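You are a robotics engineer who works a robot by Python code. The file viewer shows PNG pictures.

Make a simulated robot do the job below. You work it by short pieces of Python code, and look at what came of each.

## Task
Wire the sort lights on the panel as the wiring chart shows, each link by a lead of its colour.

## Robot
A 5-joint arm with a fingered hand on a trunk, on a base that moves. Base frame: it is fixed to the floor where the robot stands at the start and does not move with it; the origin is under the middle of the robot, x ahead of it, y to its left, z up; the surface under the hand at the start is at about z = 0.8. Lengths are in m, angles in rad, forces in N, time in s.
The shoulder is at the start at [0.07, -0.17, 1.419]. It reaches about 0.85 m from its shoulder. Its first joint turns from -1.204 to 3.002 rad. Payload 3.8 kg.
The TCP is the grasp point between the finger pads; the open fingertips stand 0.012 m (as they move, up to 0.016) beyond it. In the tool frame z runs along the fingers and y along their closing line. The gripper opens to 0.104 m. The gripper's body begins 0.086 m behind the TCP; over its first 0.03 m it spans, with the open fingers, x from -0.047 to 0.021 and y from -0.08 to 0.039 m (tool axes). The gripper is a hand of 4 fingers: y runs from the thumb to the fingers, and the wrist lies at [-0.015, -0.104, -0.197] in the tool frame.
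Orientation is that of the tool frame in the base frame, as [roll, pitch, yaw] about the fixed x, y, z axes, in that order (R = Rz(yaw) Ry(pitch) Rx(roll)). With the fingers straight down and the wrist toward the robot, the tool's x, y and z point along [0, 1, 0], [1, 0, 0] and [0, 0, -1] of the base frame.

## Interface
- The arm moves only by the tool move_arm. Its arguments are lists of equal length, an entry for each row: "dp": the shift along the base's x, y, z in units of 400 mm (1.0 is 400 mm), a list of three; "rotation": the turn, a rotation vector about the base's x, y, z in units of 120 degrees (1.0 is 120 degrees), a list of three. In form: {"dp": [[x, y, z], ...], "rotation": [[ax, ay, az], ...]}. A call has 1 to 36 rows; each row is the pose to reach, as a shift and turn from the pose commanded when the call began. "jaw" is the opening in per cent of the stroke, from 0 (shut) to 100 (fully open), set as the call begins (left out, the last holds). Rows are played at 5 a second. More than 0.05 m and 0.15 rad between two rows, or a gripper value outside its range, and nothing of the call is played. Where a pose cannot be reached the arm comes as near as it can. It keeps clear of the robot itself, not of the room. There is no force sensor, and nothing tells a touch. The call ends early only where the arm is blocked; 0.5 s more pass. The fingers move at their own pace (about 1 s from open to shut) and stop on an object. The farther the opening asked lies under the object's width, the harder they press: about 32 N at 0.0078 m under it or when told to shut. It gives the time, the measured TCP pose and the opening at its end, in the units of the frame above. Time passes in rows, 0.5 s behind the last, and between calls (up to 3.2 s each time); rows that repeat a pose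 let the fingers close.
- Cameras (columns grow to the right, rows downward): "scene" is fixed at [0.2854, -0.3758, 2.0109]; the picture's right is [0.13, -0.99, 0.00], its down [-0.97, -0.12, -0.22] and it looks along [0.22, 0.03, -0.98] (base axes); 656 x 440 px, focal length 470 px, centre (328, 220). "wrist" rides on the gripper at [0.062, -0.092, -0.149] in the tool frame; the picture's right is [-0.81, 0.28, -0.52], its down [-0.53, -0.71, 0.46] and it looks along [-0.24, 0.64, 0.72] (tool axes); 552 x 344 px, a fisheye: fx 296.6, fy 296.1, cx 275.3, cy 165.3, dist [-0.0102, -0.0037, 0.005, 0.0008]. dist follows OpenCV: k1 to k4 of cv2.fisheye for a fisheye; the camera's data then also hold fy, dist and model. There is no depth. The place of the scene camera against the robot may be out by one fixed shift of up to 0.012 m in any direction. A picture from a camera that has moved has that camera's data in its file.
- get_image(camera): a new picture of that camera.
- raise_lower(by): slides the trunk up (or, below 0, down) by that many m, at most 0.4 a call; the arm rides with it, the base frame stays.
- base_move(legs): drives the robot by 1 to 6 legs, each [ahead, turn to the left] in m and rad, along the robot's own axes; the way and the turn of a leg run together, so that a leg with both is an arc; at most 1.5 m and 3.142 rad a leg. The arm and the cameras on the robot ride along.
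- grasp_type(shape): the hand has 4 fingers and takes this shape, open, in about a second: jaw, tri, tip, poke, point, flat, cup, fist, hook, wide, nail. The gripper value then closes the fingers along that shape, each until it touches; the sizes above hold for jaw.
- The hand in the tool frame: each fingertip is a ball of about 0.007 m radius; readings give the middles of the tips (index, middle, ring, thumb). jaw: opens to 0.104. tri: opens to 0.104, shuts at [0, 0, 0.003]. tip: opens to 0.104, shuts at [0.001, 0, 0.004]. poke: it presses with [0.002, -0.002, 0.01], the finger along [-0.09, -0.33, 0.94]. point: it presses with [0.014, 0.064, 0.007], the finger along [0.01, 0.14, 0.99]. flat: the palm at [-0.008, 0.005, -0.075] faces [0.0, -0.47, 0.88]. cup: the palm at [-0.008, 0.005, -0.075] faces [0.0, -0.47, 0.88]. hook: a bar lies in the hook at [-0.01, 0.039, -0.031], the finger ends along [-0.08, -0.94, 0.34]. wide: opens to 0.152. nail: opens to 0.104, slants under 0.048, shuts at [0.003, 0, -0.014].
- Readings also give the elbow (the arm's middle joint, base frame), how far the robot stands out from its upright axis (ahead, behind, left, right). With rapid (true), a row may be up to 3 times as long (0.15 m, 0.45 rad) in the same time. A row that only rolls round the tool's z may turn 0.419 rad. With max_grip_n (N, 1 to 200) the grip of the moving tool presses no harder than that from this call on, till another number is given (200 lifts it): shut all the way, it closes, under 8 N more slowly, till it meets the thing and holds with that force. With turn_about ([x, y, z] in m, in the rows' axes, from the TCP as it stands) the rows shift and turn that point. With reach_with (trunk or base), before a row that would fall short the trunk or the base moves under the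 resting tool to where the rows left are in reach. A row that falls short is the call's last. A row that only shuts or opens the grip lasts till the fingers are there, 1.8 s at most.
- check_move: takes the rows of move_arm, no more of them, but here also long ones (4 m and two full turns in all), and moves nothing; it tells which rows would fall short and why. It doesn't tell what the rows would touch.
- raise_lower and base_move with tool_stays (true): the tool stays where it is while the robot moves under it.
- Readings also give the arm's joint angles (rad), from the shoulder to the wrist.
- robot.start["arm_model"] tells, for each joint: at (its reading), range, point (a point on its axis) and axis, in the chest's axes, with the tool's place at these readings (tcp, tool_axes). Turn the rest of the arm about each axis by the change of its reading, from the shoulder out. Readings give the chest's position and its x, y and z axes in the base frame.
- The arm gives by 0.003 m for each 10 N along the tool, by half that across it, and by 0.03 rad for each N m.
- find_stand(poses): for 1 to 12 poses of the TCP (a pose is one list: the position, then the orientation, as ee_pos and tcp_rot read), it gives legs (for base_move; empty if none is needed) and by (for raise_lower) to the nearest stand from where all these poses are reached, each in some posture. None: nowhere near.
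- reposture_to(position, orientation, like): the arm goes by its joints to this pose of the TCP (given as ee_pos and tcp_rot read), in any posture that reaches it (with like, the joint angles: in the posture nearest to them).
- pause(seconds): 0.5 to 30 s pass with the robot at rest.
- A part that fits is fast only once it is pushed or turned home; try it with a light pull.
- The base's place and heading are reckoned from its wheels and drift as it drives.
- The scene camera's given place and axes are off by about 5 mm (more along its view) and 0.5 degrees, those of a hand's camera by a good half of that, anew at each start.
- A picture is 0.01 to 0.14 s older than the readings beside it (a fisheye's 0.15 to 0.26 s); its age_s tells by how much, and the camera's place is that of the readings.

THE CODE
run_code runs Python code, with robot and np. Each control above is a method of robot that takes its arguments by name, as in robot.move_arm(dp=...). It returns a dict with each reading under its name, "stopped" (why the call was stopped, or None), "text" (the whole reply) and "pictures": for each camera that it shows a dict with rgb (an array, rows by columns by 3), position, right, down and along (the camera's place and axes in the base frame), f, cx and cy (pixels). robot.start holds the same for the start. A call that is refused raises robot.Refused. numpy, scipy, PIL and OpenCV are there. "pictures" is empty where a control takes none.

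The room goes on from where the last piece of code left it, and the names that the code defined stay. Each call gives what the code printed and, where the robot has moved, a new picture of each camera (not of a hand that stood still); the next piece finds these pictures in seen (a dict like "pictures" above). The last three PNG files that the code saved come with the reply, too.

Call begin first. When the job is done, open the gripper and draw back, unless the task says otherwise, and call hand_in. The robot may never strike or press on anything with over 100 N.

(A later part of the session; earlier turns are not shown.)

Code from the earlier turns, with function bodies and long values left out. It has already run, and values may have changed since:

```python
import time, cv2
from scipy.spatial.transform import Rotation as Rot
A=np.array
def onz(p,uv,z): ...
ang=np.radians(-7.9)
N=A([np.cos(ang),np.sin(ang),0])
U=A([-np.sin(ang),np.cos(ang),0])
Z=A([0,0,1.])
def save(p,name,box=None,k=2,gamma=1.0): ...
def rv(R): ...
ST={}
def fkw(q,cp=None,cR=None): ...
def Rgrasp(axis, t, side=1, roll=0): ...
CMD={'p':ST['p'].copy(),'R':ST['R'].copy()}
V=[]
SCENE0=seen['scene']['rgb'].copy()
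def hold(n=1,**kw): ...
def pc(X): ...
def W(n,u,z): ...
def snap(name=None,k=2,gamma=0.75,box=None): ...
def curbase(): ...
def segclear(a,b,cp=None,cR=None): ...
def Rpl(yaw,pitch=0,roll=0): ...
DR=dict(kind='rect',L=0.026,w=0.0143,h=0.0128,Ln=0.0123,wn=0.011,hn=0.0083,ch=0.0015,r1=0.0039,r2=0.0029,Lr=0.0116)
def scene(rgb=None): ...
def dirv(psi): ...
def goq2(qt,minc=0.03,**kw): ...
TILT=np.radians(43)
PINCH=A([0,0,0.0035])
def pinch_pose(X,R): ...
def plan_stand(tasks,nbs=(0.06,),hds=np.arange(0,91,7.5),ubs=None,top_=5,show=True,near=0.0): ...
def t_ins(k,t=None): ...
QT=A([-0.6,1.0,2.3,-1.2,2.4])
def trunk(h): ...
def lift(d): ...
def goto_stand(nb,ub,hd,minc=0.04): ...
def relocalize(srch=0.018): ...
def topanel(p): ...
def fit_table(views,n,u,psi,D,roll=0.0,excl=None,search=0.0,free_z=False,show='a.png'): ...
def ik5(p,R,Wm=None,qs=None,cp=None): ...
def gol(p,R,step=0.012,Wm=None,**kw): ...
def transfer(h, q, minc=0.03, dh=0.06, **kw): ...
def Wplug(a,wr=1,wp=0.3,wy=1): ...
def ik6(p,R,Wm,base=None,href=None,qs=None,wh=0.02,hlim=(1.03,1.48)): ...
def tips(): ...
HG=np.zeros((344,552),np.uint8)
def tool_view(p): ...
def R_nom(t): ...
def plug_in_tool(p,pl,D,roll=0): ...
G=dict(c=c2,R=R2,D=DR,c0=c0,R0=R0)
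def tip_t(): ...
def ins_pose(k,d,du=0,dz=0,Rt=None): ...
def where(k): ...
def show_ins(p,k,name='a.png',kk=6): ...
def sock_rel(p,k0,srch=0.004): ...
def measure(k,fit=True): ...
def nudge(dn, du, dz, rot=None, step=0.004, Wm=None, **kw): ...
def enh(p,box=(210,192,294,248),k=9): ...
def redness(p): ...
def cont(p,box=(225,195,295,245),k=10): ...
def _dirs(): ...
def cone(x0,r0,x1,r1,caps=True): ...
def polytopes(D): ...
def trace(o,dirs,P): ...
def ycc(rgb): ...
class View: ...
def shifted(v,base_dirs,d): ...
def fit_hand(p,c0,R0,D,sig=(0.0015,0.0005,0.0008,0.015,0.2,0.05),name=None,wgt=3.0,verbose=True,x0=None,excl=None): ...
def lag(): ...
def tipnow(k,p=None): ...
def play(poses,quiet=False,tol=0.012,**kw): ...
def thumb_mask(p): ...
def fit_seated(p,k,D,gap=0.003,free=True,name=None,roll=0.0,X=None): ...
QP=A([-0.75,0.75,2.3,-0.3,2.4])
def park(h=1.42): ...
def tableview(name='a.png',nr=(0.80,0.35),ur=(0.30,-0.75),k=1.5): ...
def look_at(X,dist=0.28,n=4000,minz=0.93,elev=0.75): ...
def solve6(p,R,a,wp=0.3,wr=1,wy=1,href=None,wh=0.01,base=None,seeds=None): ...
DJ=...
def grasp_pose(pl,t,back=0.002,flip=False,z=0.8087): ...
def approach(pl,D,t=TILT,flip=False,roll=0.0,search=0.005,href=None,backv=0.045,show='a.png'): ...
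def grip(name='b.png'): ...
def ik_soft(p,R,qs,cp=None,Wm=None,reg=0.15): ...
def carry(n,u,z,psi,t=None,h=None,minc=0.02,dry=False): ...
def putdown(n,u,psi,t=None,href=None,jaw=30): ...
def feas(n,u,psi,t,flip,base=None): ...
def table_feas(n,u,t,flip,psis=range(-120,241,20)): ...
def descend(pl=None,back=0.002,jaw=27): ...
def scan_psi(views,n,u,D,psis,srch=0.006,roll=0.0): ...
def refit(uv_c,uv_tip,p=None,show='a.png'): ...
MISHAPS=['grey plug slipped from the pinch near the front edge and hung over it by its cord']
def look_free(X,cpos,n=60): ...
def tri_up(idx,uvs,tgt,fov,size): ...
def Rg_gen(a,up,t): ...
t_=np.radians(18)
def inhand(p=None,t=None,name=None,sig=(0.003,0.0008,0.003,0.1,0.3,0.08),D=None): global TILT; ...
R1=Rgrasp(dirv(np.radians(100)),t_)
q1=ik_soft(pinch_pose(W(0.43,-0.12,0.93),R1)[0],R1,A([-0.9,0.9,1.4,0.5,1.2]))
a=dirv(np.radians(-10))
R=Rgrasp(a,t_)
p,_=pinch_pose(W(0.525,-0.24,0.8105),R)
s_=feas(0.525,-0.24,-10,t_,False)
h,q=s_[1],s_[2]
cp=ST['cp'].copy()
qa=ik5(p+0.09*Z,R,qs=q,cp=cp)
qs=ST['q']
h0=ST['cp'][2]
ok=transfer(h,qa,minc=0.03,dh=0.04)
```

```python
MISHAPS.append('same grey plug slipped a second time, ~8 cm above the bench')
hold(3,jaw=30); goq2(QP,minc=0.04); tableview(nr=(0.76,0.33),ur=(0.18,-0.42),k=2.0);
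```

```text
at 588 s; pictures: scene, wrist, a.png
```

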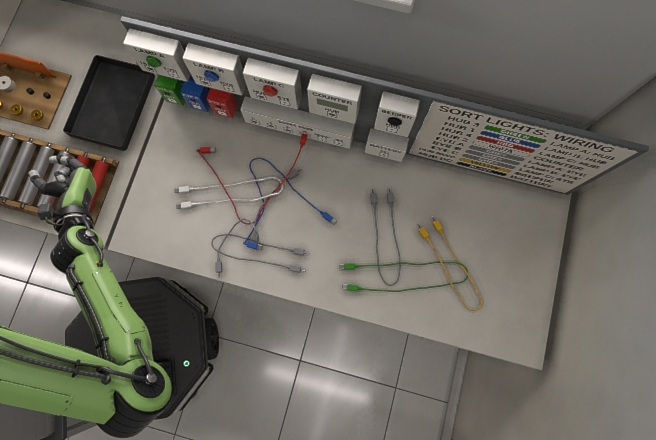

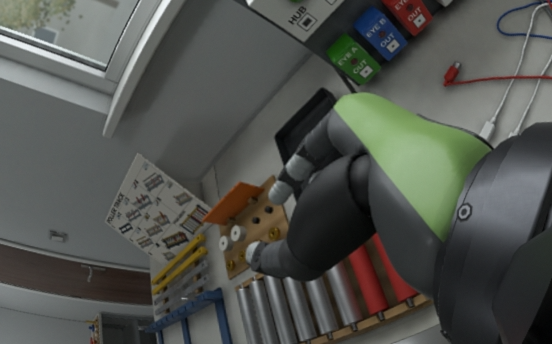

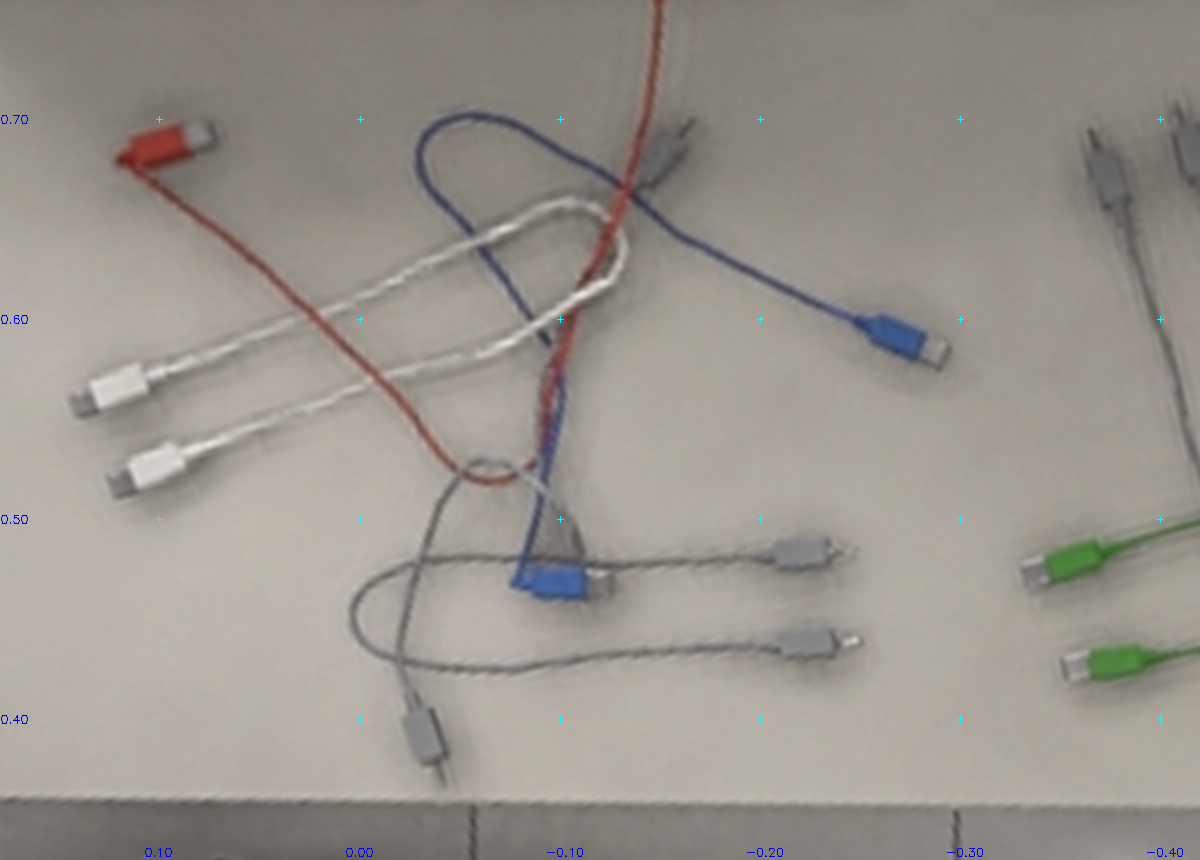

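```python
def tk(n,u,psi,flip=False,t=None):
    p,R,_=grasp_pose((n,u,psi),TILT if t is None else t,flip=flip); return (p,R,False)
t0=time.time()
for ps in (210,240):
    L=plan_stand([tk(0.392,-0.033,195,True),tk(0.53,-0.32,ps,True),tk(0.469,-0.10,-92,True)],nbs=(-0.24,-0.18,-0.12,-0.06,0.0),hds=np.arange(0,61,10),ubs=np.arange(-0.1,0.45,0.04),top_=3)
print(time.time()-t0)
```

```text
2 stands
cost 2.56 nb -0.240 ub 0.060 hd 50.0 | h 1.190 q [-0.49, 1.04, 2.04, -1.67, 2.91] s [0.5, -1.8, 2.0] r [0.5, 0.8, 0.1] | h 1.280 q [-0.36, 1.04, 0.53, -0.02, 2.66] s [2.9, -1.1, -0.9] r [0.3, 0.9, 0.1] | h 1.260 q [-0.57, 1.14, 0.93, 0.48, 2.24] s [3.9, -0.2, -3.0] r [0.2, 0.7, 0.7]
cost 2.62 nb -0.180 ub 0.100 hd 40.0 | h 1.127 q [-0.45, 1.07, 2.34, -1.85, 2.8] s [0.6, -2.4, 1.9] r [0.6, 0.7, 0.3] | h 1.332 q [-0.1, 0.91, 0.41, 0.1, 2.3] s [3.0, -2.0, -1.5] r [0.5, 0.7, 0.4] | h 1.254 q [-0.62, 1.19, 1.18, 0.39, 2.18] s [4.0, 0.3, -3.5] r [0.2, 0.7, 0.7]
5 stands
cost 2.30 nb -0.180 ub 0.100 hd 40.0 | h 1.127 q [-0.45, 1.07, 2.34, -1.85, 2.8] s [0.6, -2.4, 1.9] r [0.6, 0.7, 0.3] | h 1.196 q [-0.54, 1.23, 0.56, 0.6, 2.5] s [4.0, -2.7, -2.5] r [0.5, 0.4, 0.8] | h 1.254 q [-0.62, 1.19, 1.18, 0.39, 2.18] s [4.0, 0.3, -3.5] r [0.2, 0.7, 0.7]
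cost 2.37 nb -0.240 ub 0.100 hd 40.0 | h 1.139 q [-0.3, 1.01, 2.12, -1.71, 2.65] s [0.1, -2.2, 1.7] r [0.6, 0.7, 0.3] | h 1.076 q [-0.64, 1.47, 0.5, 0.68, 2.76] s [4.3, -2.9, -1.6] r [0.5, 0.4, 0.8] | h 1.178 q [-0.62, 1.38, 1.13, 0.44, 2.38] s [5.2, 0.1, -3.6] r [0.3, 0.6, 0.8]
cost 2.44 nb -0.240 ub 0.020 hd 50.0 | h 1.145 q [-0.31, 0.99, 2.13, -1.85, 2.76] s [0.5, -2.3, 1.7] r [0.6, 0.7, 0.3] | h 1.208 q [-0.5, 1.18, 0.46, 0.54, 2.54] s [4.4, -2.6, -2.5] r [0.5, 0.5, 0.7] | h 1.257 q [-0.57, 1.16, 1.07, 0.34, 2.25] s [4.0, 0.6, -3.1] r [0.1, 0.7, 0.7]
1.6669278144836426
at 588 s; pictures: none, as the robot has not moved
```

```python
def descend(pl=None,back=0.002,jaw=27,z=0.8068):
    pl=G['pl'] if pl is None else pl; G['pl']=pl; pg,Rg,a=grasp_pose(pl,G['t'],back,G['flip'],z); Wm=Wplug(a,1,0.6,0.7)
    er=np.degrees(Wplug(a,1,1,1)@rv(fkw(ik5(pg,Rg,Wm))[1]@Rg.T))
    if np.abs(er).max()>2:
        h,q,B,ep,er2=ik6(pg,Rg,Wm,wh=0.05,hlim=(max(1.03,ST['cp'][2]-0.12),min(1.48,ST['cp'][2]+0.12))); dh=h-ST['cp'][2]; print('re-solve',np.round(er,1),'->',round(h,3),np.round(er2,1)); er=er2
        if abs(er[0])>3 or abs(er[2])>6 or np.degrees(G['t'])-er[1]>47: print('too askew'); return False
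        K=int(np.ceil(abs(dh)/0.03)); pk=CMD['p'].copy()
        for k in range(K):
            if dh>0: lift(dh/K); gol(pk,Rg,Wm=Wm)
            else: gol(pk-Z*dh/K,Rg,Wm=Wm); lift(dh/K)
        hold(1); pl=fit_table([snap()],*pl,G['D'],roll=G['roll'],show=None); G['pl']=pl; pg,Rg,a=grasp_pose(pl,G['t'],back,G['flip'],z)
    if not gol(pg+0.025*Z,Rg,Wm=Wm,jaw=jaw): return False
    ls=[ST['p']-CMD['p']]
    if not gol(pg+0.007*Z,Rg,step=0.007,Wm=Wm): return False
    ls.append(ST['p']-CMD['p']); e=np.mean(ls,0)*0.8
    if not gol(pg-e,Rg,step=0.003,Wm=Wm): return False
    d=Wplug(a,1,1,1)@(ST['p']-pg)
    if d[2]>0.0012: gol(pg-e-0.0012*Z,Rg,Wm=Wm); d=Wplug(a,1,1,1)@(ST['p']-pg)
    print('down: off mm',np.round(d*1e3,1),'deg',np.round(np.degrees(Wplug(a,1,1,1)@rv(ST['R']@Rg.T)),1),'tips z',np.round(tips()[[0,3],2],4)); return True
def grip(name='b.png',F=200):
    p0_=snap(); hold(2,jaw=0,max_grip_n=7); w1=ST['r']['grip_width']; hold(3,jaw=0,max_grip_n=F); p2=snap(); f=ST['r']['fingertips']; print('grip',w1,ST['r']['grip_width'],f[0],f[3])
    G['ref']=p2
    if name: save(np.hstack([enh(p0_,box=(210,185,305,270),k=4),enh(p2,box=(210,185,305,270),k=4)]),name,k=1)
    return ST['r']['grip_width']
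def move_stand(nb,ub,hd):
    if not(trunk(1.42) and goq2(QT,minc=0.04) and goto_stand(nb,ub,hd)): return False
    x=relocalize(); print('stand',np.round(pc(ST['cp'])[0],3),round(np.degrees(curbase()[2]-ang),1)); return x is not None
ok=move_stand(-0.18,0.10,40)
if ok: pj=approach((0.392,-0.033,195),DJ,flip=True,search=0,backv=0.055)
```

```text
loc ['LAh', 'LBh', 'LCh', 'CNT', 'EA', 'EB', 'EC', 'H1', 'H2'] shift mm [ 6.3  6.2 -0.4] yaw deg -0.05 rms 0.1 sig [0.5 0.6 0.5 1.7]
loc ['LAh', 'LAe', 'LBh', 'LBe', 'LCh', 'CNT', 'EA', 'EB', 'EC', 'H1', 'H2', 'H3'] shift mm [ 0.2 -0.2 -0.3] yaw deg 0.06 rms 0.1 sig [0.5 0.6 0.5 1.7]
stand [-0.183  0.098  1.418] 40.1
h 1.126 [-0.44  1.07  2.33 -1.85  2.78] err deg [0. 0. 0.]
plug [ 0.3911 -0.0349  0.8072] 200.8 cost 0.14
at 608 s; pictures: scene, wrist, a.png
```

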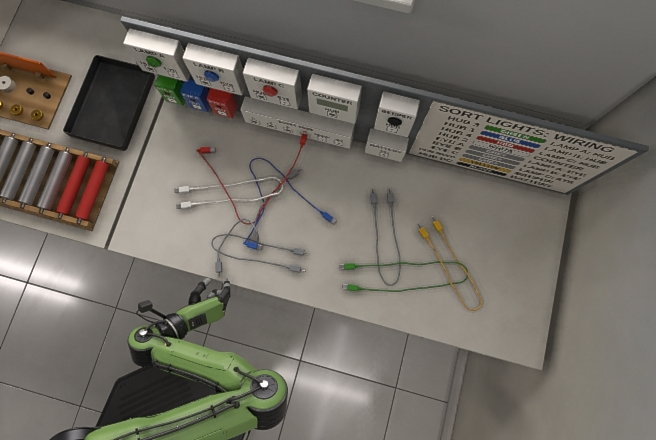

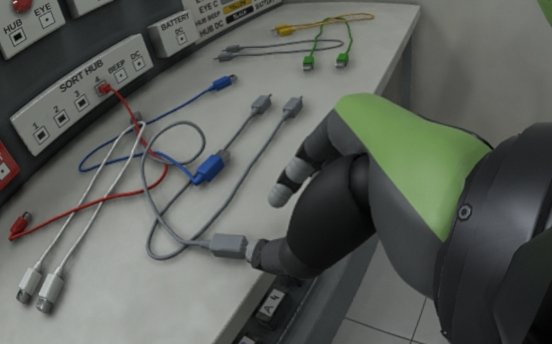

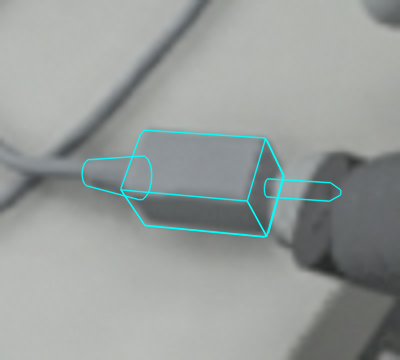

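```python
if descend(back=0.0): w=grip()
lift(0.015); print(ST['r']['grip_width'],ST['r']['fingertips'][0],ST['r']['fingertips'][3]); p=snap(); save(enh(p,box=(200,185,305,270),k=4),'a.png',k=1)
```

```text
down: off mm [-1.   1.   0.9] deg [-0.8 -1.8 -0.6] tips z [0.8082 0.8089]
grip 0.0126 0.0065 [0.0017, 0.0097, 0.0042] [0.0014, -0.0128, 0.0039]
0.0083 [0.0017, 0.0097, 0.0042] [0.0008, -0.0138, 0.0031]
at 614 s; pictures: scene, wrist, b.png, a.png
```

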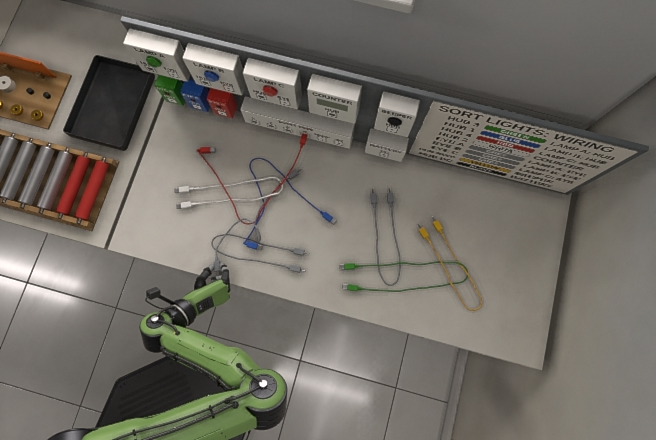

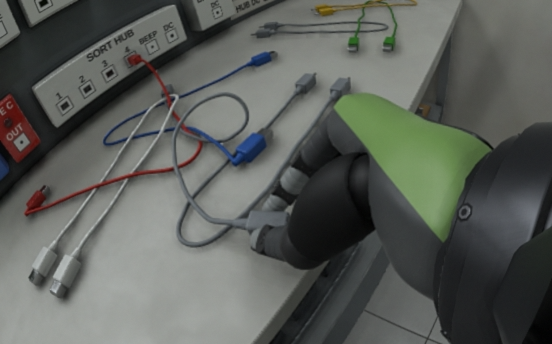

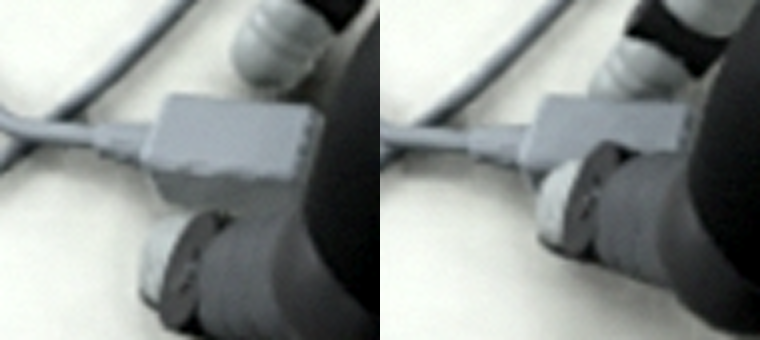

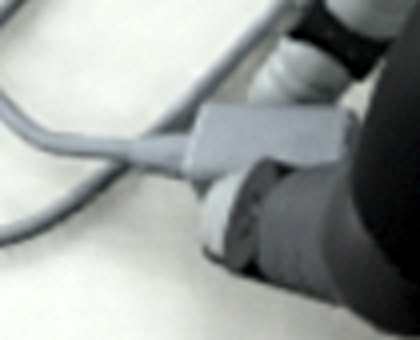

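```python
hold(2,jaw=0,max_grip_n=20); print(ST['r']['grip_width'])
def gw(): return ST['r']['grip_width']
ok=lift(0.06); print(gw())
ok=ok and carry(0.43,-0.10,0.93,25,h=1.24); print(gw())
ok=ok and gw()>0.004 and carry(0.49,-0.22,0.92,35,h=1.30); print(gw())
ok=ok and gw()>0.004 and carry(0.52,-0.30,0.88,40,h=1.34); print(gw())
tableview(nr=(0.76,0.33),ur=(0.18,-0.42),k=1.6);
```

```text
0.0079
0.0082
at [ 0.428 -0.1    0.932] h 1.241 deg off [-13.9   1.5 -10.4]
0.0082
at [ 0.486 -0.219  0.92 ] h 1.299 deg off [-19.   11.4 -16.6]
0.0087
at [ 0.517 -0.301  0.886] h 1.344 deg off [ 3.   5.3 -2.3]
0.0077
at 632 s; pictures: scene, wrist, a.png
```

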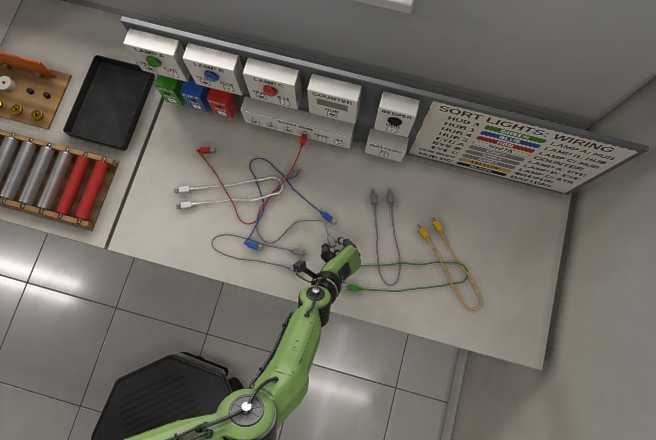

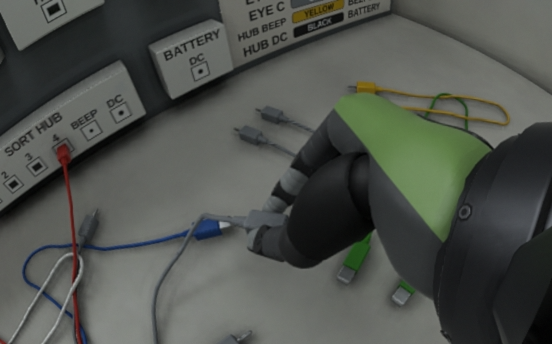

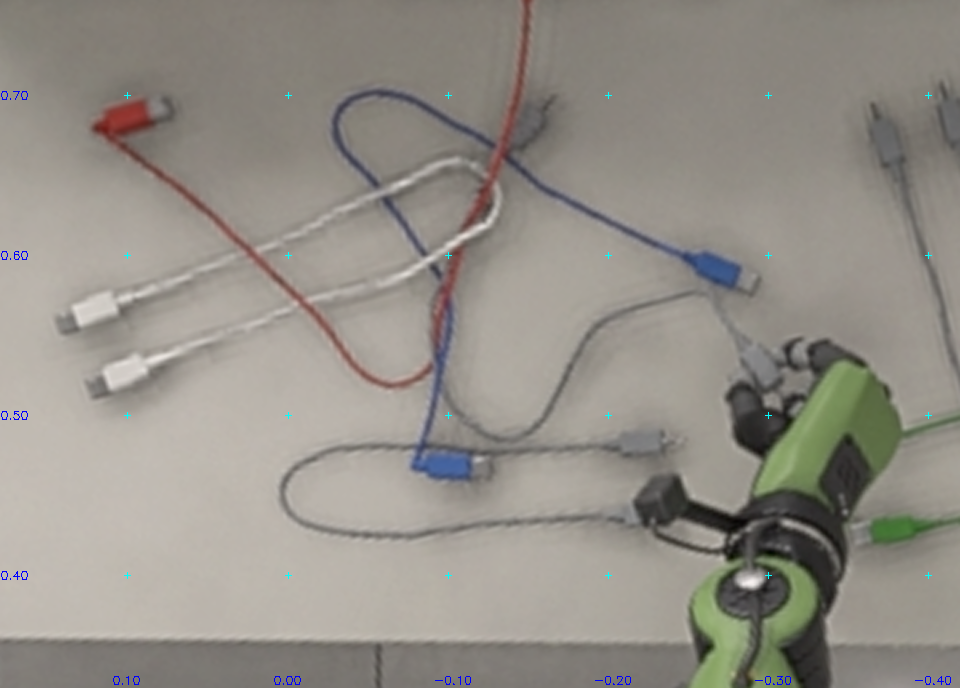

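```python
def putdown(n,u,psi,t=None,href=None,jaw=30,z=0.809):
    t=G['t'] if t is None else t; a=dirv(np.radians(psi)); R=Rgrasp(a,t); p,_=pinch_pose(W(n,u,z),R)
    s_=solve6(p,R,a,href=href or ST['cp'][2],wy=0.2,wp=0.3,seeds=[ST['q']],wh=0.05)
    if s_ is None: print('no solution'); return False
    _,h,q,er=s_; print('put h',round(h,3),np.round(q,2),np.round(er,1))
    if abs(er[0])>6 or np.degrees(t)-er[1]>47 or q[2]<0.25: print('too askew'); return False
    cp=ST['cp'].copy(); cp[2]=h; B=fkw(q)[1]; qa=ik5(p+0.06*Z,B,qs=q,cp=cp)
    if not transfer(h,qa,minc=0.02,dh=0.03): return False
    if gw()<0.003: print('LOST?'); return False
    if not gol(p,B,step=0.007,Wm=Wplug(a,1,0.6,0.3)): return False
    hold(4,jaw=jaw); return gol(p+0.06*Z,B,step=0.015)
ok=putdown(0.535,-0.305,30,t=np.radians(33)); print(ok)
if ok:
    sc_=scene(); pb=approach((0.469,-0.10,-92),DR,flip=True,t=np.radians(40),search=0,backv=0.055)
```

```text
put h 1.235 [-0.82  1.34  1.1  -0.26  2.95] [-0.2 -2.7  4. ]
STOP? None err [-0.0054  0.0068 -0.017 ] [-0.0277 -0.0017 -0.048 ] ["out of reach, approached as far as the arm can: row 1 (row 1: the arm can't take that pose from this posture; short by 0.008 m and 0.017 rad)"]
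True
h 1.254 [-0.65  1.22  1.22  0.32  2.18] err deg [-0.  0. -0.]
plug [ 0.4679 -0.104   0.8074] -91.1 cost 0.56
at 653 s; pictures: scene, wrist, a.png
```

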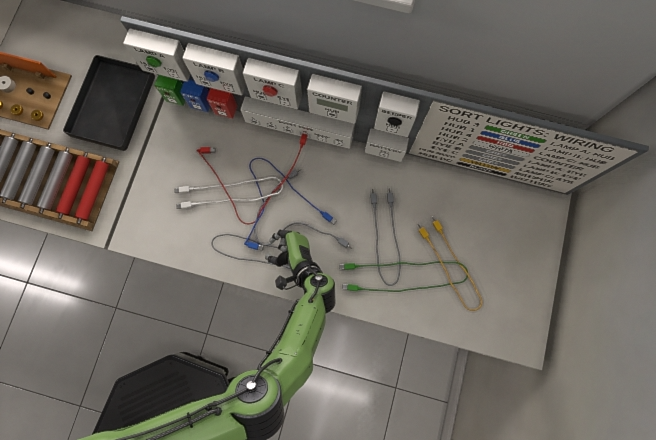

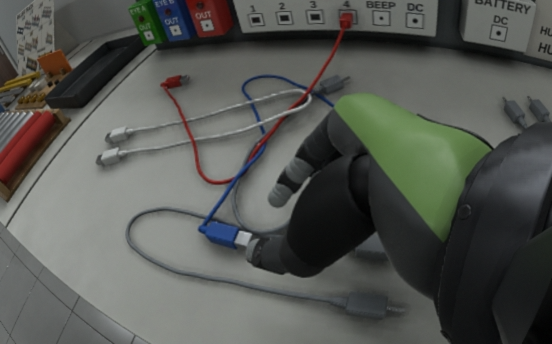

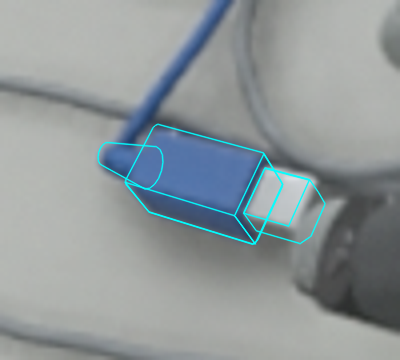

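```python
def slide(dn,du,z=0.8112,back=0.0):
    if not descend(back=back,z=z): return False
    hold(2,jaw=0,max_grip_n=7); print('light',gw())
    gol(CMD['p']+dn*N+du*U,CMD['R'],step=0.004,Wm=np.eye(3)); hold(3,jaw=22)
    G['pl']=(G['pl'][0]+dn,G['pl'][1]+du,G['pl'][2]); return True
def lower(z=0.8068):
    d=(ST['p']+ST['R']@PINCH)[2]-z; gol(CMD['p']-Z*d,CMD['R'],step=0.003,Wm=np.eye(3)); print('tips z',np.round(tips()[[0,3],2],4))
if slide(-0.013,0):
    lower(); w=grip(F=20)
```

```text
down: off mm [0.1 2.2 0.4] deg [0.6 0.  0.9] tips z [0.8112 0.8124]
light 0.006
tips z [0.8091 0.8105]
grip 0.0092 0.0085 [0.0023, 0.0111, 0.0041] [-0.0003, -0.0105, 0.0027]
at 664 s; pictures: scene, wrist, b.png
```

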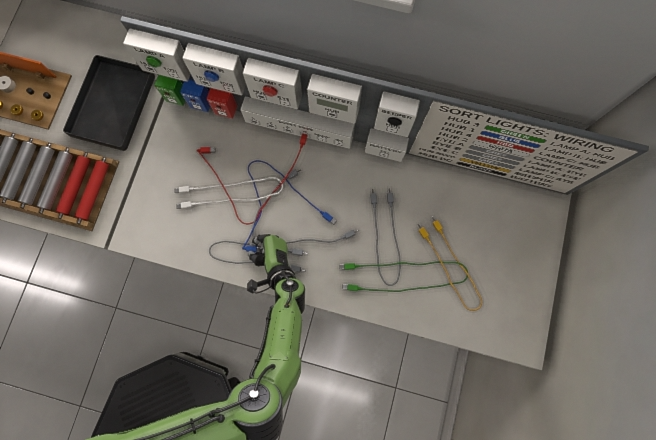

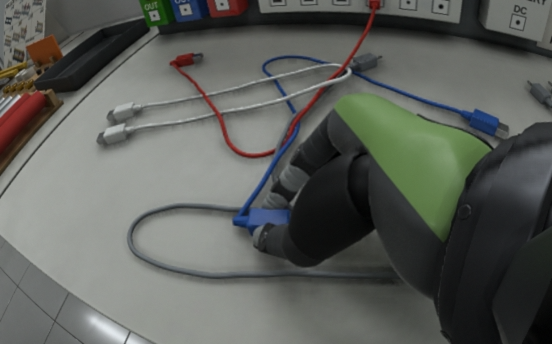

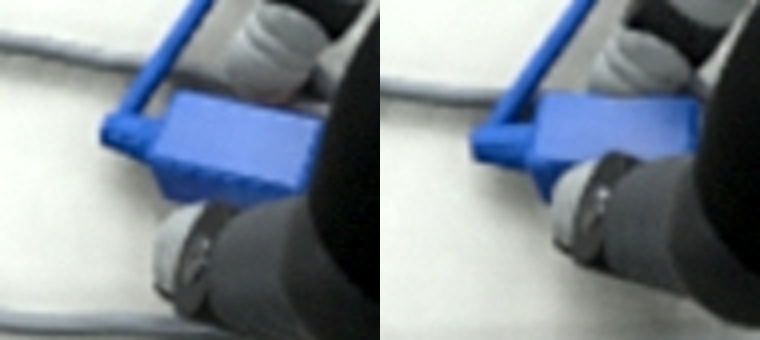

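```python
lift(0.03); print(gw(),ST['r']['fingertips'][0],ST['r']['fingertips'][3]); p=snap('a.png',box=(120,150,330,300),k=4)
```

```text
0.0084 [0.0023, 0.0111, 0.0041] [-0.001, -0.0106, 0.0032]
at 665 s; pictures: scene, wrist, a.png
```

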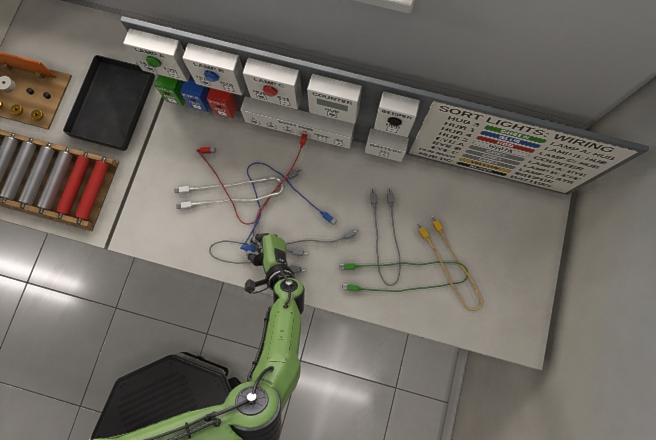

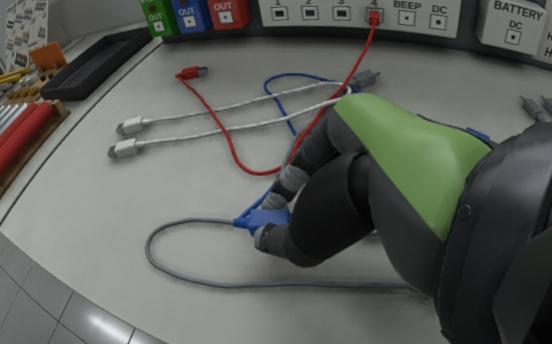

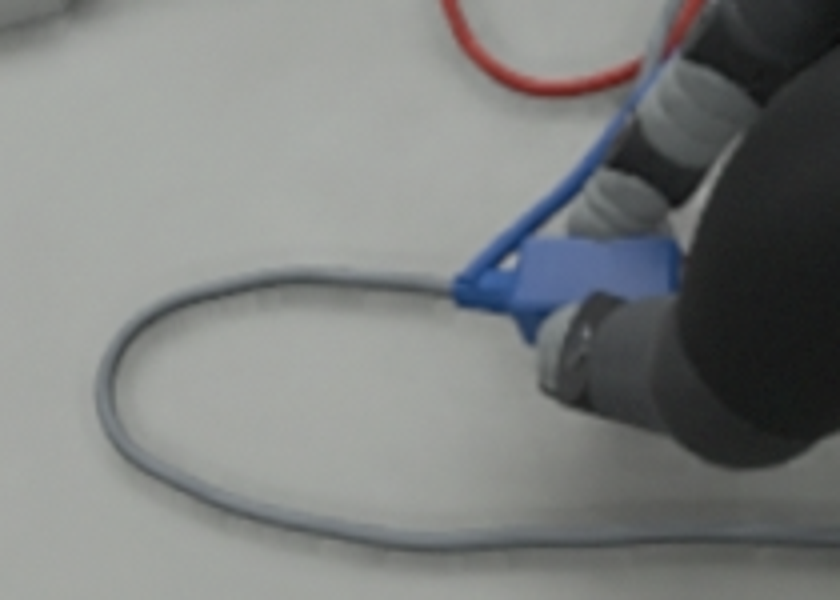

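```python
ok=carry(0.50,-0.17,0.88,85); print(gw())
ok=ok and carry(0.56,-0.25,0.90,70); print(gw())
ok=ok and gw()>0.004 and carry(0.57,-0.33,0.96,60,h=1.24); print(gw())
ok=ok and gw()>0.004 and carry(0.57,-0.37,1.02,55); print(gw())
tableview(nr=(0.76,0.38),ur=(0.18,-0.45),k=1.8);
```

```text
at [ 0.499 -0.171  0.88 ] h 1.283 deg off [ 1.4 -0.   1.4]
0.0083
at [ 0.56  -0.25   0.902] h 1.283 deg off [-3.4  0.9 -3.7]
0.0083
at [ 0.569 -0.331  0.962] h 1.241 deg off [ 1.6 -0.5  1.9]
0.0078
at [ 0.571 -0.369  1.015] h 1.241 deg off [2.8 2.7 1.8]
0.0078
at 676 s; pictures: scene, wrist, a.png
```

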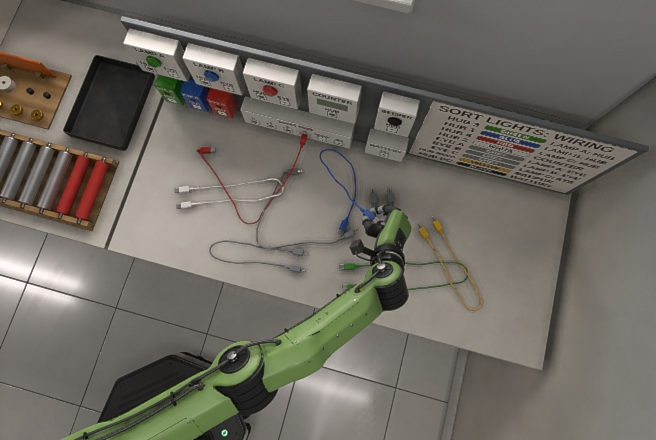

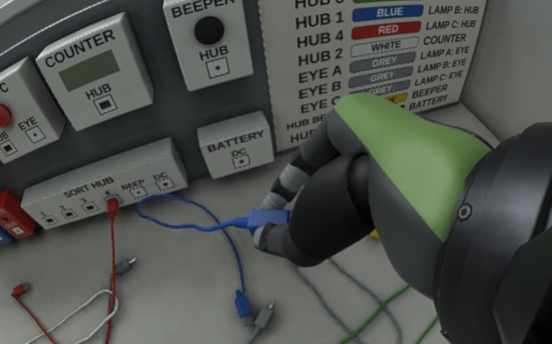

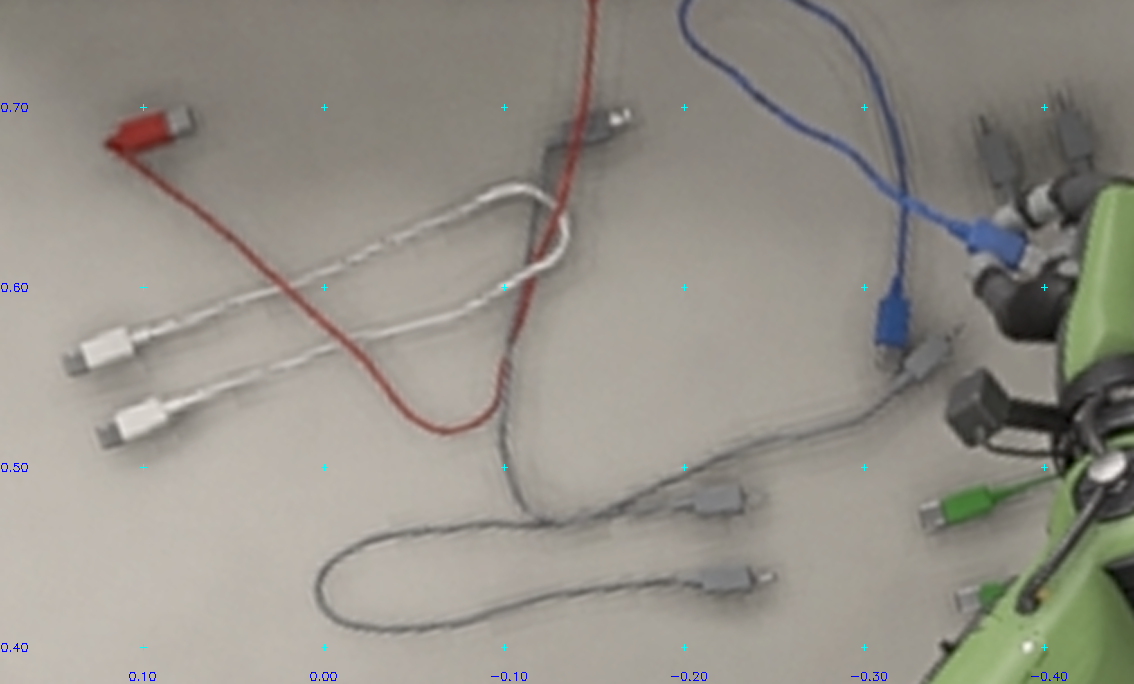

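```python
for n_,u_ in ((0.57,-0.20),):
    for t in (15,30,42):
        out=[]
        for ps in range(-100,181,20):
            s_=feas(n_,u_,ps,np.radians(t),False)
            if s_ and s_[2][2]>0.25: out.append((ps,round(float(s_[1]),2)))
        print(t,out)
```

```text
15 [(-20, 1.2), (0, 1.3), (20, 1.36), (80, 1.18), (100, 1.13), (120, 1.03)]
30 [(-20, 1.22), (0, 1.3), (20, 1.36), (60, 1.19), (80, 1.15), (100, 1.03)]
42 [(-20, 1.16), (0, 1.24), (20, 1.27), (40, 1.21), (60, 1.2), (80, 1.12)]
at 676 s; pictures: none, as the robot has not moved
```

```python
ok=carry(0.56,-0.28,0.95,20,h=1.24) and carry(0.57,-0.21,0.89,-10) and putdown(0.575,-0.205,-20); print(ok)
if ok: trunk(1.40); goq2(QT,minc=0.05)
tableview(nr=(0.80,0.36),ur=(0.28,-0.75),k=1.4);
```

```text
at [ 0.558 -0.279  0.949] h 1.241 deg off [16.2 -5.9 41.9]
at [ 0.57  -0.209  0.887] h 1.238 deg off [19.8 -4.  66.7]
put h 1.166 [ 0.2   0.94  1.21 -1.61  2.56] [0.  0.  0.1]
True
at 708 s; pictures: scene, wrist, a.png
```

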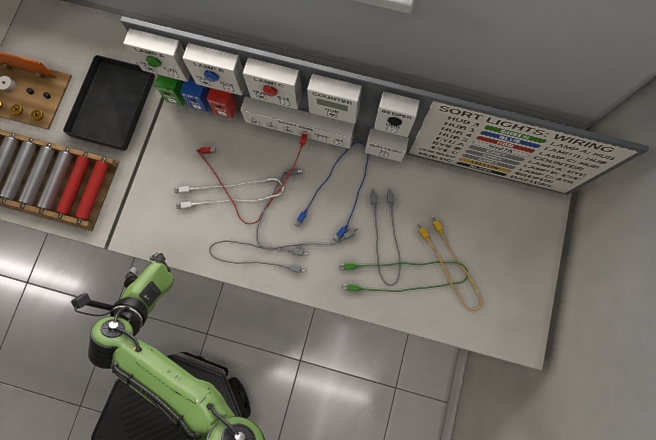

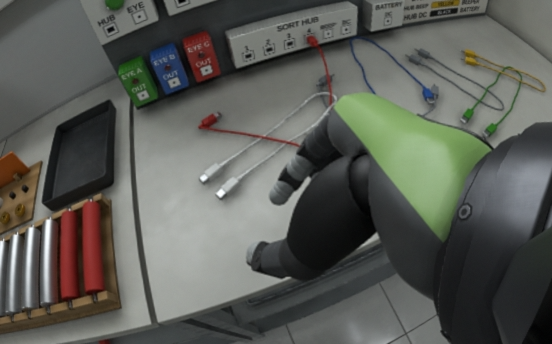

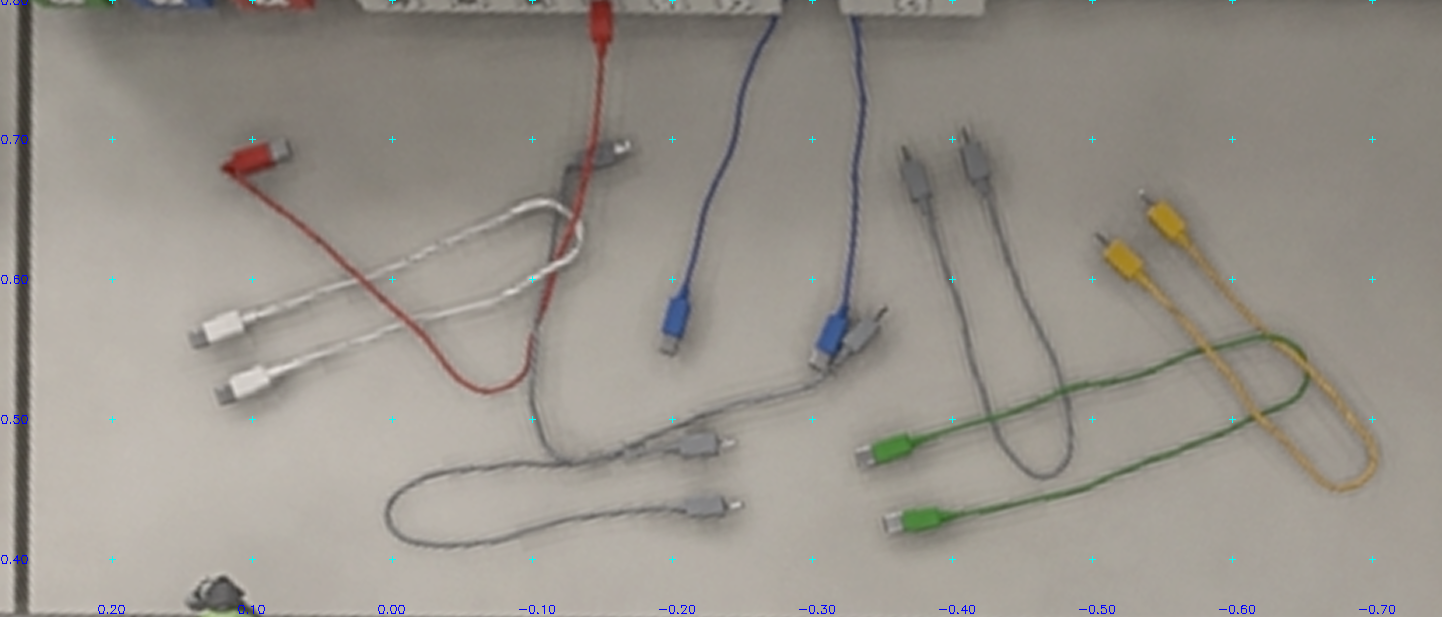

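```python
def px(uv,z=0.8075): return pc(onz(scene(SCENE0),[uv],z))[0][:2]
for ps in (-10,-30):
    L=plan_stand([tk(0.687,0.097,-73,True,np.radians(36)),tk(0.45,0.14,ps,True,np.radians(36)),tk(0.565,0.12,108),t_ins('H2',np.radians(40))],nbs=(0.06,),hds=np.arange(15,61,5),ubs=np.arange(0.1,0.5,0.02),top_=2)
L=plan_stand([tk(0.565,0.12,108),t_ins('H2',np.radians(40))],nbs=(0.06,),hds=np.arange(15,61,5),ubs=np.arange(0.1,0.5,0.02),top_=3)
```

```text
27 stands
cost 3.54 nb 0.060 ub 0.100 hd 50.0 | h 1.238 q [-0.72, 1.32, 1.55, 0.09, 2.14] s [-4.5, -3.8, 5.6] r [0.2, -0.8, -0.6] | h 1.208 q [-1.03, 1.69, 1.92, 0.44, 1.61] s [1.1, 4.4, -6.2] r [0.3, 0.8, 0.5] | h 1.302 q [-0.73, 0.95, 1.68, 0.07, 1.84] s [1.7, 2.5, -3.3] r [-0.2, 0.7, 0.7] | h 1.309 q [-0.26, 0.9, 1.54, -1.51, 2.82] s [-0.3, -1.5, 1.8] r [0.8, 0.6, 0.1]
cost 3.65 nb 0.060 ub 0.260 hd 25.0 | h 1.076 q [-0.66, 1.84, 1.57, 0.41, 2.39] s [-5.5, -2.0, 3.6] r [-0.7, -0.3, -0.7] | h 1.154 q [-1.0, 2.03, 1.83, 0.76, 1.56] s [-3.0, -3.2, 3.9] r [-0.5, -0.8, -0.3] | h 1.182 q [-0.77, 1.48, 1.78, 0.27, 2.08] s [-5.1, -3.4, 6.1] r [-0.5, -0.5, -0.7] | h 1.178 q [0.13, 0.88, 1.66, -1.53, 2.25] s [-1.1, -1.7, 1.1] r [0.8, 0.3, 0.5]
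39 stands
cost 3.53 nb 0.060 ub 0.340 hd 20.0 | h 1.032 q [-0.63, 1.9, 1.39, 0.66, 2.4] s [-4.8, -0.4, 2.2] r [-0.7, -0.3, -0.7] | h 1.191 q [-1.04, 1.82, 1.72, 0.73, 1.58] s [-3.2, -1.6, 4.5] r [-0.7, -0.6, -0.4] | h 1.170 q [-0.77, 1.55, 1.62, 0.51, 2.08] s [4.5, 1.2, -4.6] r [0.6, 0.4, 0.7] | h 1.208 q [0.18, 0.85, 1.45, -1.29, 2.15] s [-1.1, -1.3, 1.1] r [0.8, 0.3, 0.5]
cost 3.53 nb 0.060 ub 0.320 hd 20.0 | h 1.027 q [-0.62, 1.93, 1.45, 0.6, 2.42] s [-4.9, -0.8, 2.3] r [-0.7, -0.3, -0.7] | h 1.183 q [-1.01, 1.84, 1.78, 0.68, 1.61] s [-3.3, -2.1, 4.6] r [-0.7, -0.6, -0.4] | h 1.164 q [-0.76, 1.56, 1.68, 0.44, 2.1] s [4.8, 1.8, -4.8] r [0.6, 0.4, 0.7] | h 1.182 q [0.21, 0.85, 1.54, -1.39, 2.13] s [-1.2, -1.4, 1.0] r [0.8, 0.2, 0.5]
113 stands
cost 1.17 nb 0.060 ub 0.400 hd 35.0 | h 1.269 q [-0.82, 1.18, 1.07, 0.88, 1.88] s [2.6, -0.9, -3.6] r [0.5, 0.5, 0.7] | h 1.359 q [-0.09, 0.92, 0.79, -0.66, 2.53] s [-0.5, -0.4, 1.6] r [0.8, 0.6, 0.1]
cost 1.17 nb 0.060 ub 0.380 hd 40.0 | h 1.297 q [-0.81, 1.08, 1.01, 0.89, 1.84] s [2.3, -0.9, -3.5] r [0.5, 0.5, 0.7] | h 1.374 q [-0.19, 0.92, 0.78, -0.65, 2.67] s [-0.3, -0.3, 1.7] r [0.7, 0.7, -0.0]
cost 1.18 nb 0.060 ub 0.380 hd 35.0 | h 1.274 q [-0.82, 1.18, 1.15, 0.81, 1.88] s [2.6, -0.6, -3.8] r [0.5, 0.5, 0.7] | h 1.353 q [-0.13, 0.92, 0.91, -0.75, 2.57] s [-0.4, -0.5, 1.6] r [0.8, 0.6, 0.1]
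at 708 s; pictures: none, as the robot has not moved
```

```python
T36=np.radians(36)
L=plan_stand([tk(0.687,0.097,-73,True,T36),tk(0.45,0.14,-15,True,T36),tk(0.565,0.12,108),t_ins('H2',np.radians(40))],nbs=(0.06,),hds=(35,40,45),ubs=np.arange(0.18,0.32,0.02),top_=1)
_,nb,ub,hd,_=L[0]
ok=move_stand(nb,ub,hd)
if ok: pr=approach((0.687,0.097,-73),DR,flip=True,t=T36,search=0,backv=0.055)
```

```text
4 stands
cost 3.74 nb 0.060 ub 0.200 hd 35.0 | h 1.158 q [-0.72, 1.61, 1.59, 0.25, 2.26] s [-6.2, -3.3, 6.0] r [-0.5, -0.5, -0.7] | h 1.191 q [-1.03, 1.82, 1.89, 0.56, 1.58] s [-2.3, -3.6, 5.3] r [-0.5, -0.8, -0.4] | h 1.234 q [-0.79, 1.26, 1.77, 0.17, 1.97] s [-3.8, -3.8, 6.1] r [-0.2, -0.6, -0.7] | h 1.243 q [-0.09, 0.92, 1.63, -1.5, 2.53] s [-0.7, -1.6, 1.5] r [0.8, 0.5, 0.3]
loc ['LAe', 'LBh', 'LBe', 'LCh', 'LCe', 'CNT', 'EA', 'EB', 'EC', 'H1', 'H2', 'H3'] shift mm [-5.6  2.1 -0.3] yaw deg 0.17 rms 0.12 sig [0.5 0.5 0.4 1.4]
loc ['LBh', 'LBe', 'LCh', 'LCe', 'CNT', 'EA', 'EB', 'EC', 'H1', 'H2'] shift mm [-0.2  0.1 -0.3] yaw deg -0.02 rms 0.12 sig [0.5 0.5 0.4 1.4]
stand [0.065 0.201 1.421] 35.1
h 1.164 [-0.73  1.59  1.59  0.24  2.24] err deg [ 0. -0.  0.]
plug [0.6838 0.0962 0.8074] -72.4 cost 0.4
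at 726 s; pictures: scene, wrist, a.png
```

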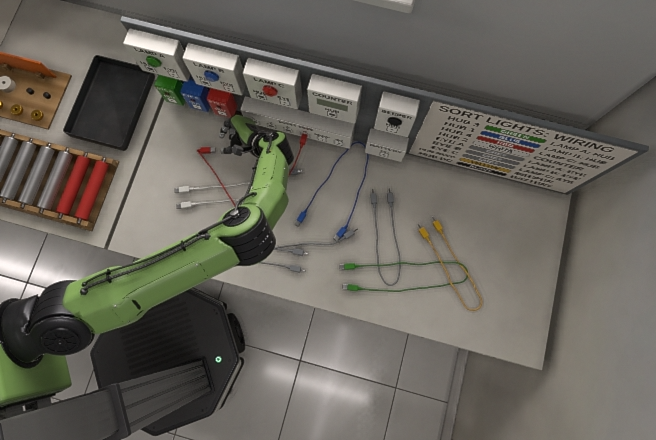

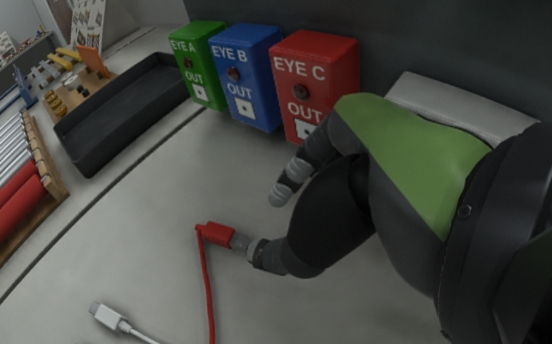

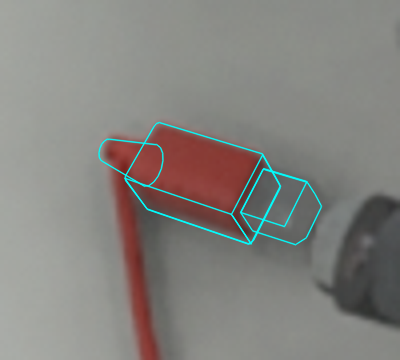

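```python
ok=descend(back=-0.001,jaw=25)
if ok:
    w=grip(None,F=20); ok=w>0.0065 and lift(0.06) and gw()>0.006
ok=ok and carry(0.60,0.15,0.90,130,h=1.26) and carry(0.49,0.16,0.89,160,h=1.25); print(gw())
ok=ok and putdown(0.45,0.135,168); print(ok)
if ok: pw=approach((0.565,0.12,108),DR,t=np.radians(42),search=0.004)
```

```text
down: off mm [ 0.1 -2.5  2.6] deg [-0.2  1.9 -1.6] tips z [0.8089 0.8108]
grip 0.0107 0.0069 [0.0011, 0.0115, 0.0056] [0.002, -0.0108, 0.003]
at [0.602 0.147 0.902] h 1.259 deg off [-0.3  1.6 -1.6]
at [0.493 0.159 0.892] h 1.248 deg off [-0.   0.2 -0.5]
0.008
put h 1.193 [-1.05  1.85  1.88  0.59  1.55] [ 0.  0. -0.]
True
h 1.24 [-0.8   1.25  1.78  0.15  1.95] err deg [ 0. -0.  0.]
plug [0.5639 0.1165 0.8074] 109.7 cost 0.16
at 759 s; pictures: scene, wrist, a.png
```

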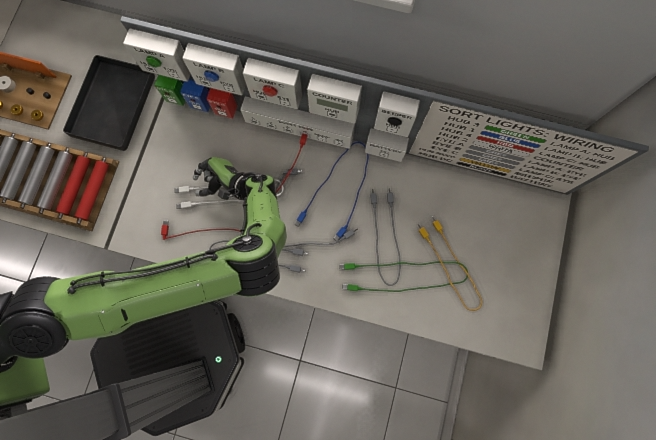

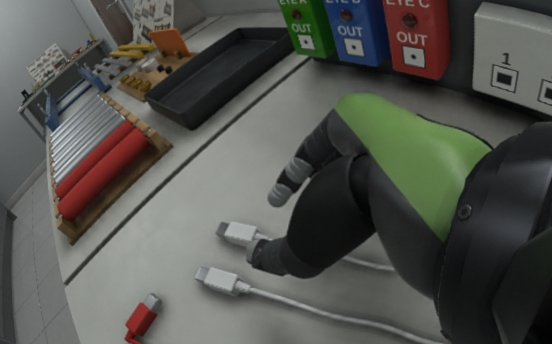

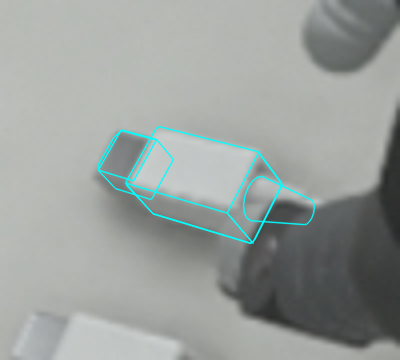

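```python
def take(back=0.003,F=24,jaw=27):
    global TILT
    if not descend(back=back,jaw=jaw): return False
    w=grip('b.png',F=F); p2=G['ref']; TILT=G['t']; Rn=R_nom(TILT)
    pl2=fit_table([p2],*G['pl'],G['D'],roll=G['roll'],excl=HG,show=None); c0,R0=plug_in_tool(p2,pl2,G['D'],G['roll']); print(' table: centre',np.round(Rn.T@(c0-PINCH)*1e3,1),np.round(np.degrees(rv(Rn.T@R0)),1))
    cl=Rn.T@(c0-PINCH); cl[1]*=0.5; e=rv(Rn.T@R0@Rpl(0,0,G['roll']).T); e[2]=0; G['c0']=PINCH+Rn@cl; G['R0']=Rn@Rot.from_rotvec(e).as_matrix()@Rpl(0,0,G['roll']); G['c'],G['R']=G['c0'],G['R0']
    if w<0.0062: print('narrow grip'); return False
    lift(0.05) if ST['cp'][2]<1.43 else gol(CMD['p']+0.05*Z,CMD['R'])
    print(' lifted',gw()); return gw()>0.0062
def to_socket(k,d=0.032,via=(),dry=False):
    pi_,Ri=ins_pose(k,-0.003); best=None
    for qs in (A([-0.1,0.92,1.2,-1.0,2.45]),ST['q']):
        for hr in (1.25,1.4):
            h,q,B,ep,er=ik6(pi_,Ri,Wplug(N,1,1,1),href=hr,qs=qs,wh=0.003,hlim=(1.03,1.485)); c=np.linalg.norm(er)+100*ep+0.3*abs(q[0])+(9 if q[4]<0.3 else 0)
            if best is None or c<best[0]: best=(c,h,q,er)
    _,h,q,er=best; print('insert h',round(h,3),np.round(q,2),np.round(er,1))
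    if np.abs(er).max()>3 or q[2]<0.3 or q[4]>2.93: print('poor stand'); return False
    cp=ST['cp'].copy(); cp[2]=h; qp=ik5(ins_pose(k,d)[0],Ri,qs=q,cp=cp); qv=ik5(ins_pose(k,d+0.045,dz=0.02)[0],Ri,qs=qp,cp=cp)
    qs=ST['q']; h0=ST['cp'][2]; pts=[]
    for s_ in np.linspace(0,1,6):
        cp[2]=h0+(h-h0)*s_; pts.append(np.round(pc(fkw(qs+(qv-qs)*s_,cp)[0])[0],2).tolist())
    print(pts)
    if dry: return True
    if not transfer(h,qv,minc=0.025,dh=0.035): return False
    if gw()<0.004: print('LOST'); return False
    return gol(ins_pose(k,d)[0],Ri,Wm=Wplug(N,1,1,1))
ok=take() and to_socket('H2',dry=True)
```

```text
down: off mm [1.3 0.4 1.8] deg [-0.8  0.6 -1.5] tips z [0.8084 0.8107]
grip 0.0079 0.0057 [0.0005, 0.0116, 0.0039] [0.0017, -0.0119, 0.0034]
plug [0.5667 0.1167 0.8074] 110.9 cost 0.22
 table: centre [ 0.5  0.1 -0.5] [ 1.4 -0.7  2.7]
narrow grip
at 765 s; pictures: scene, wrist, b.png
```

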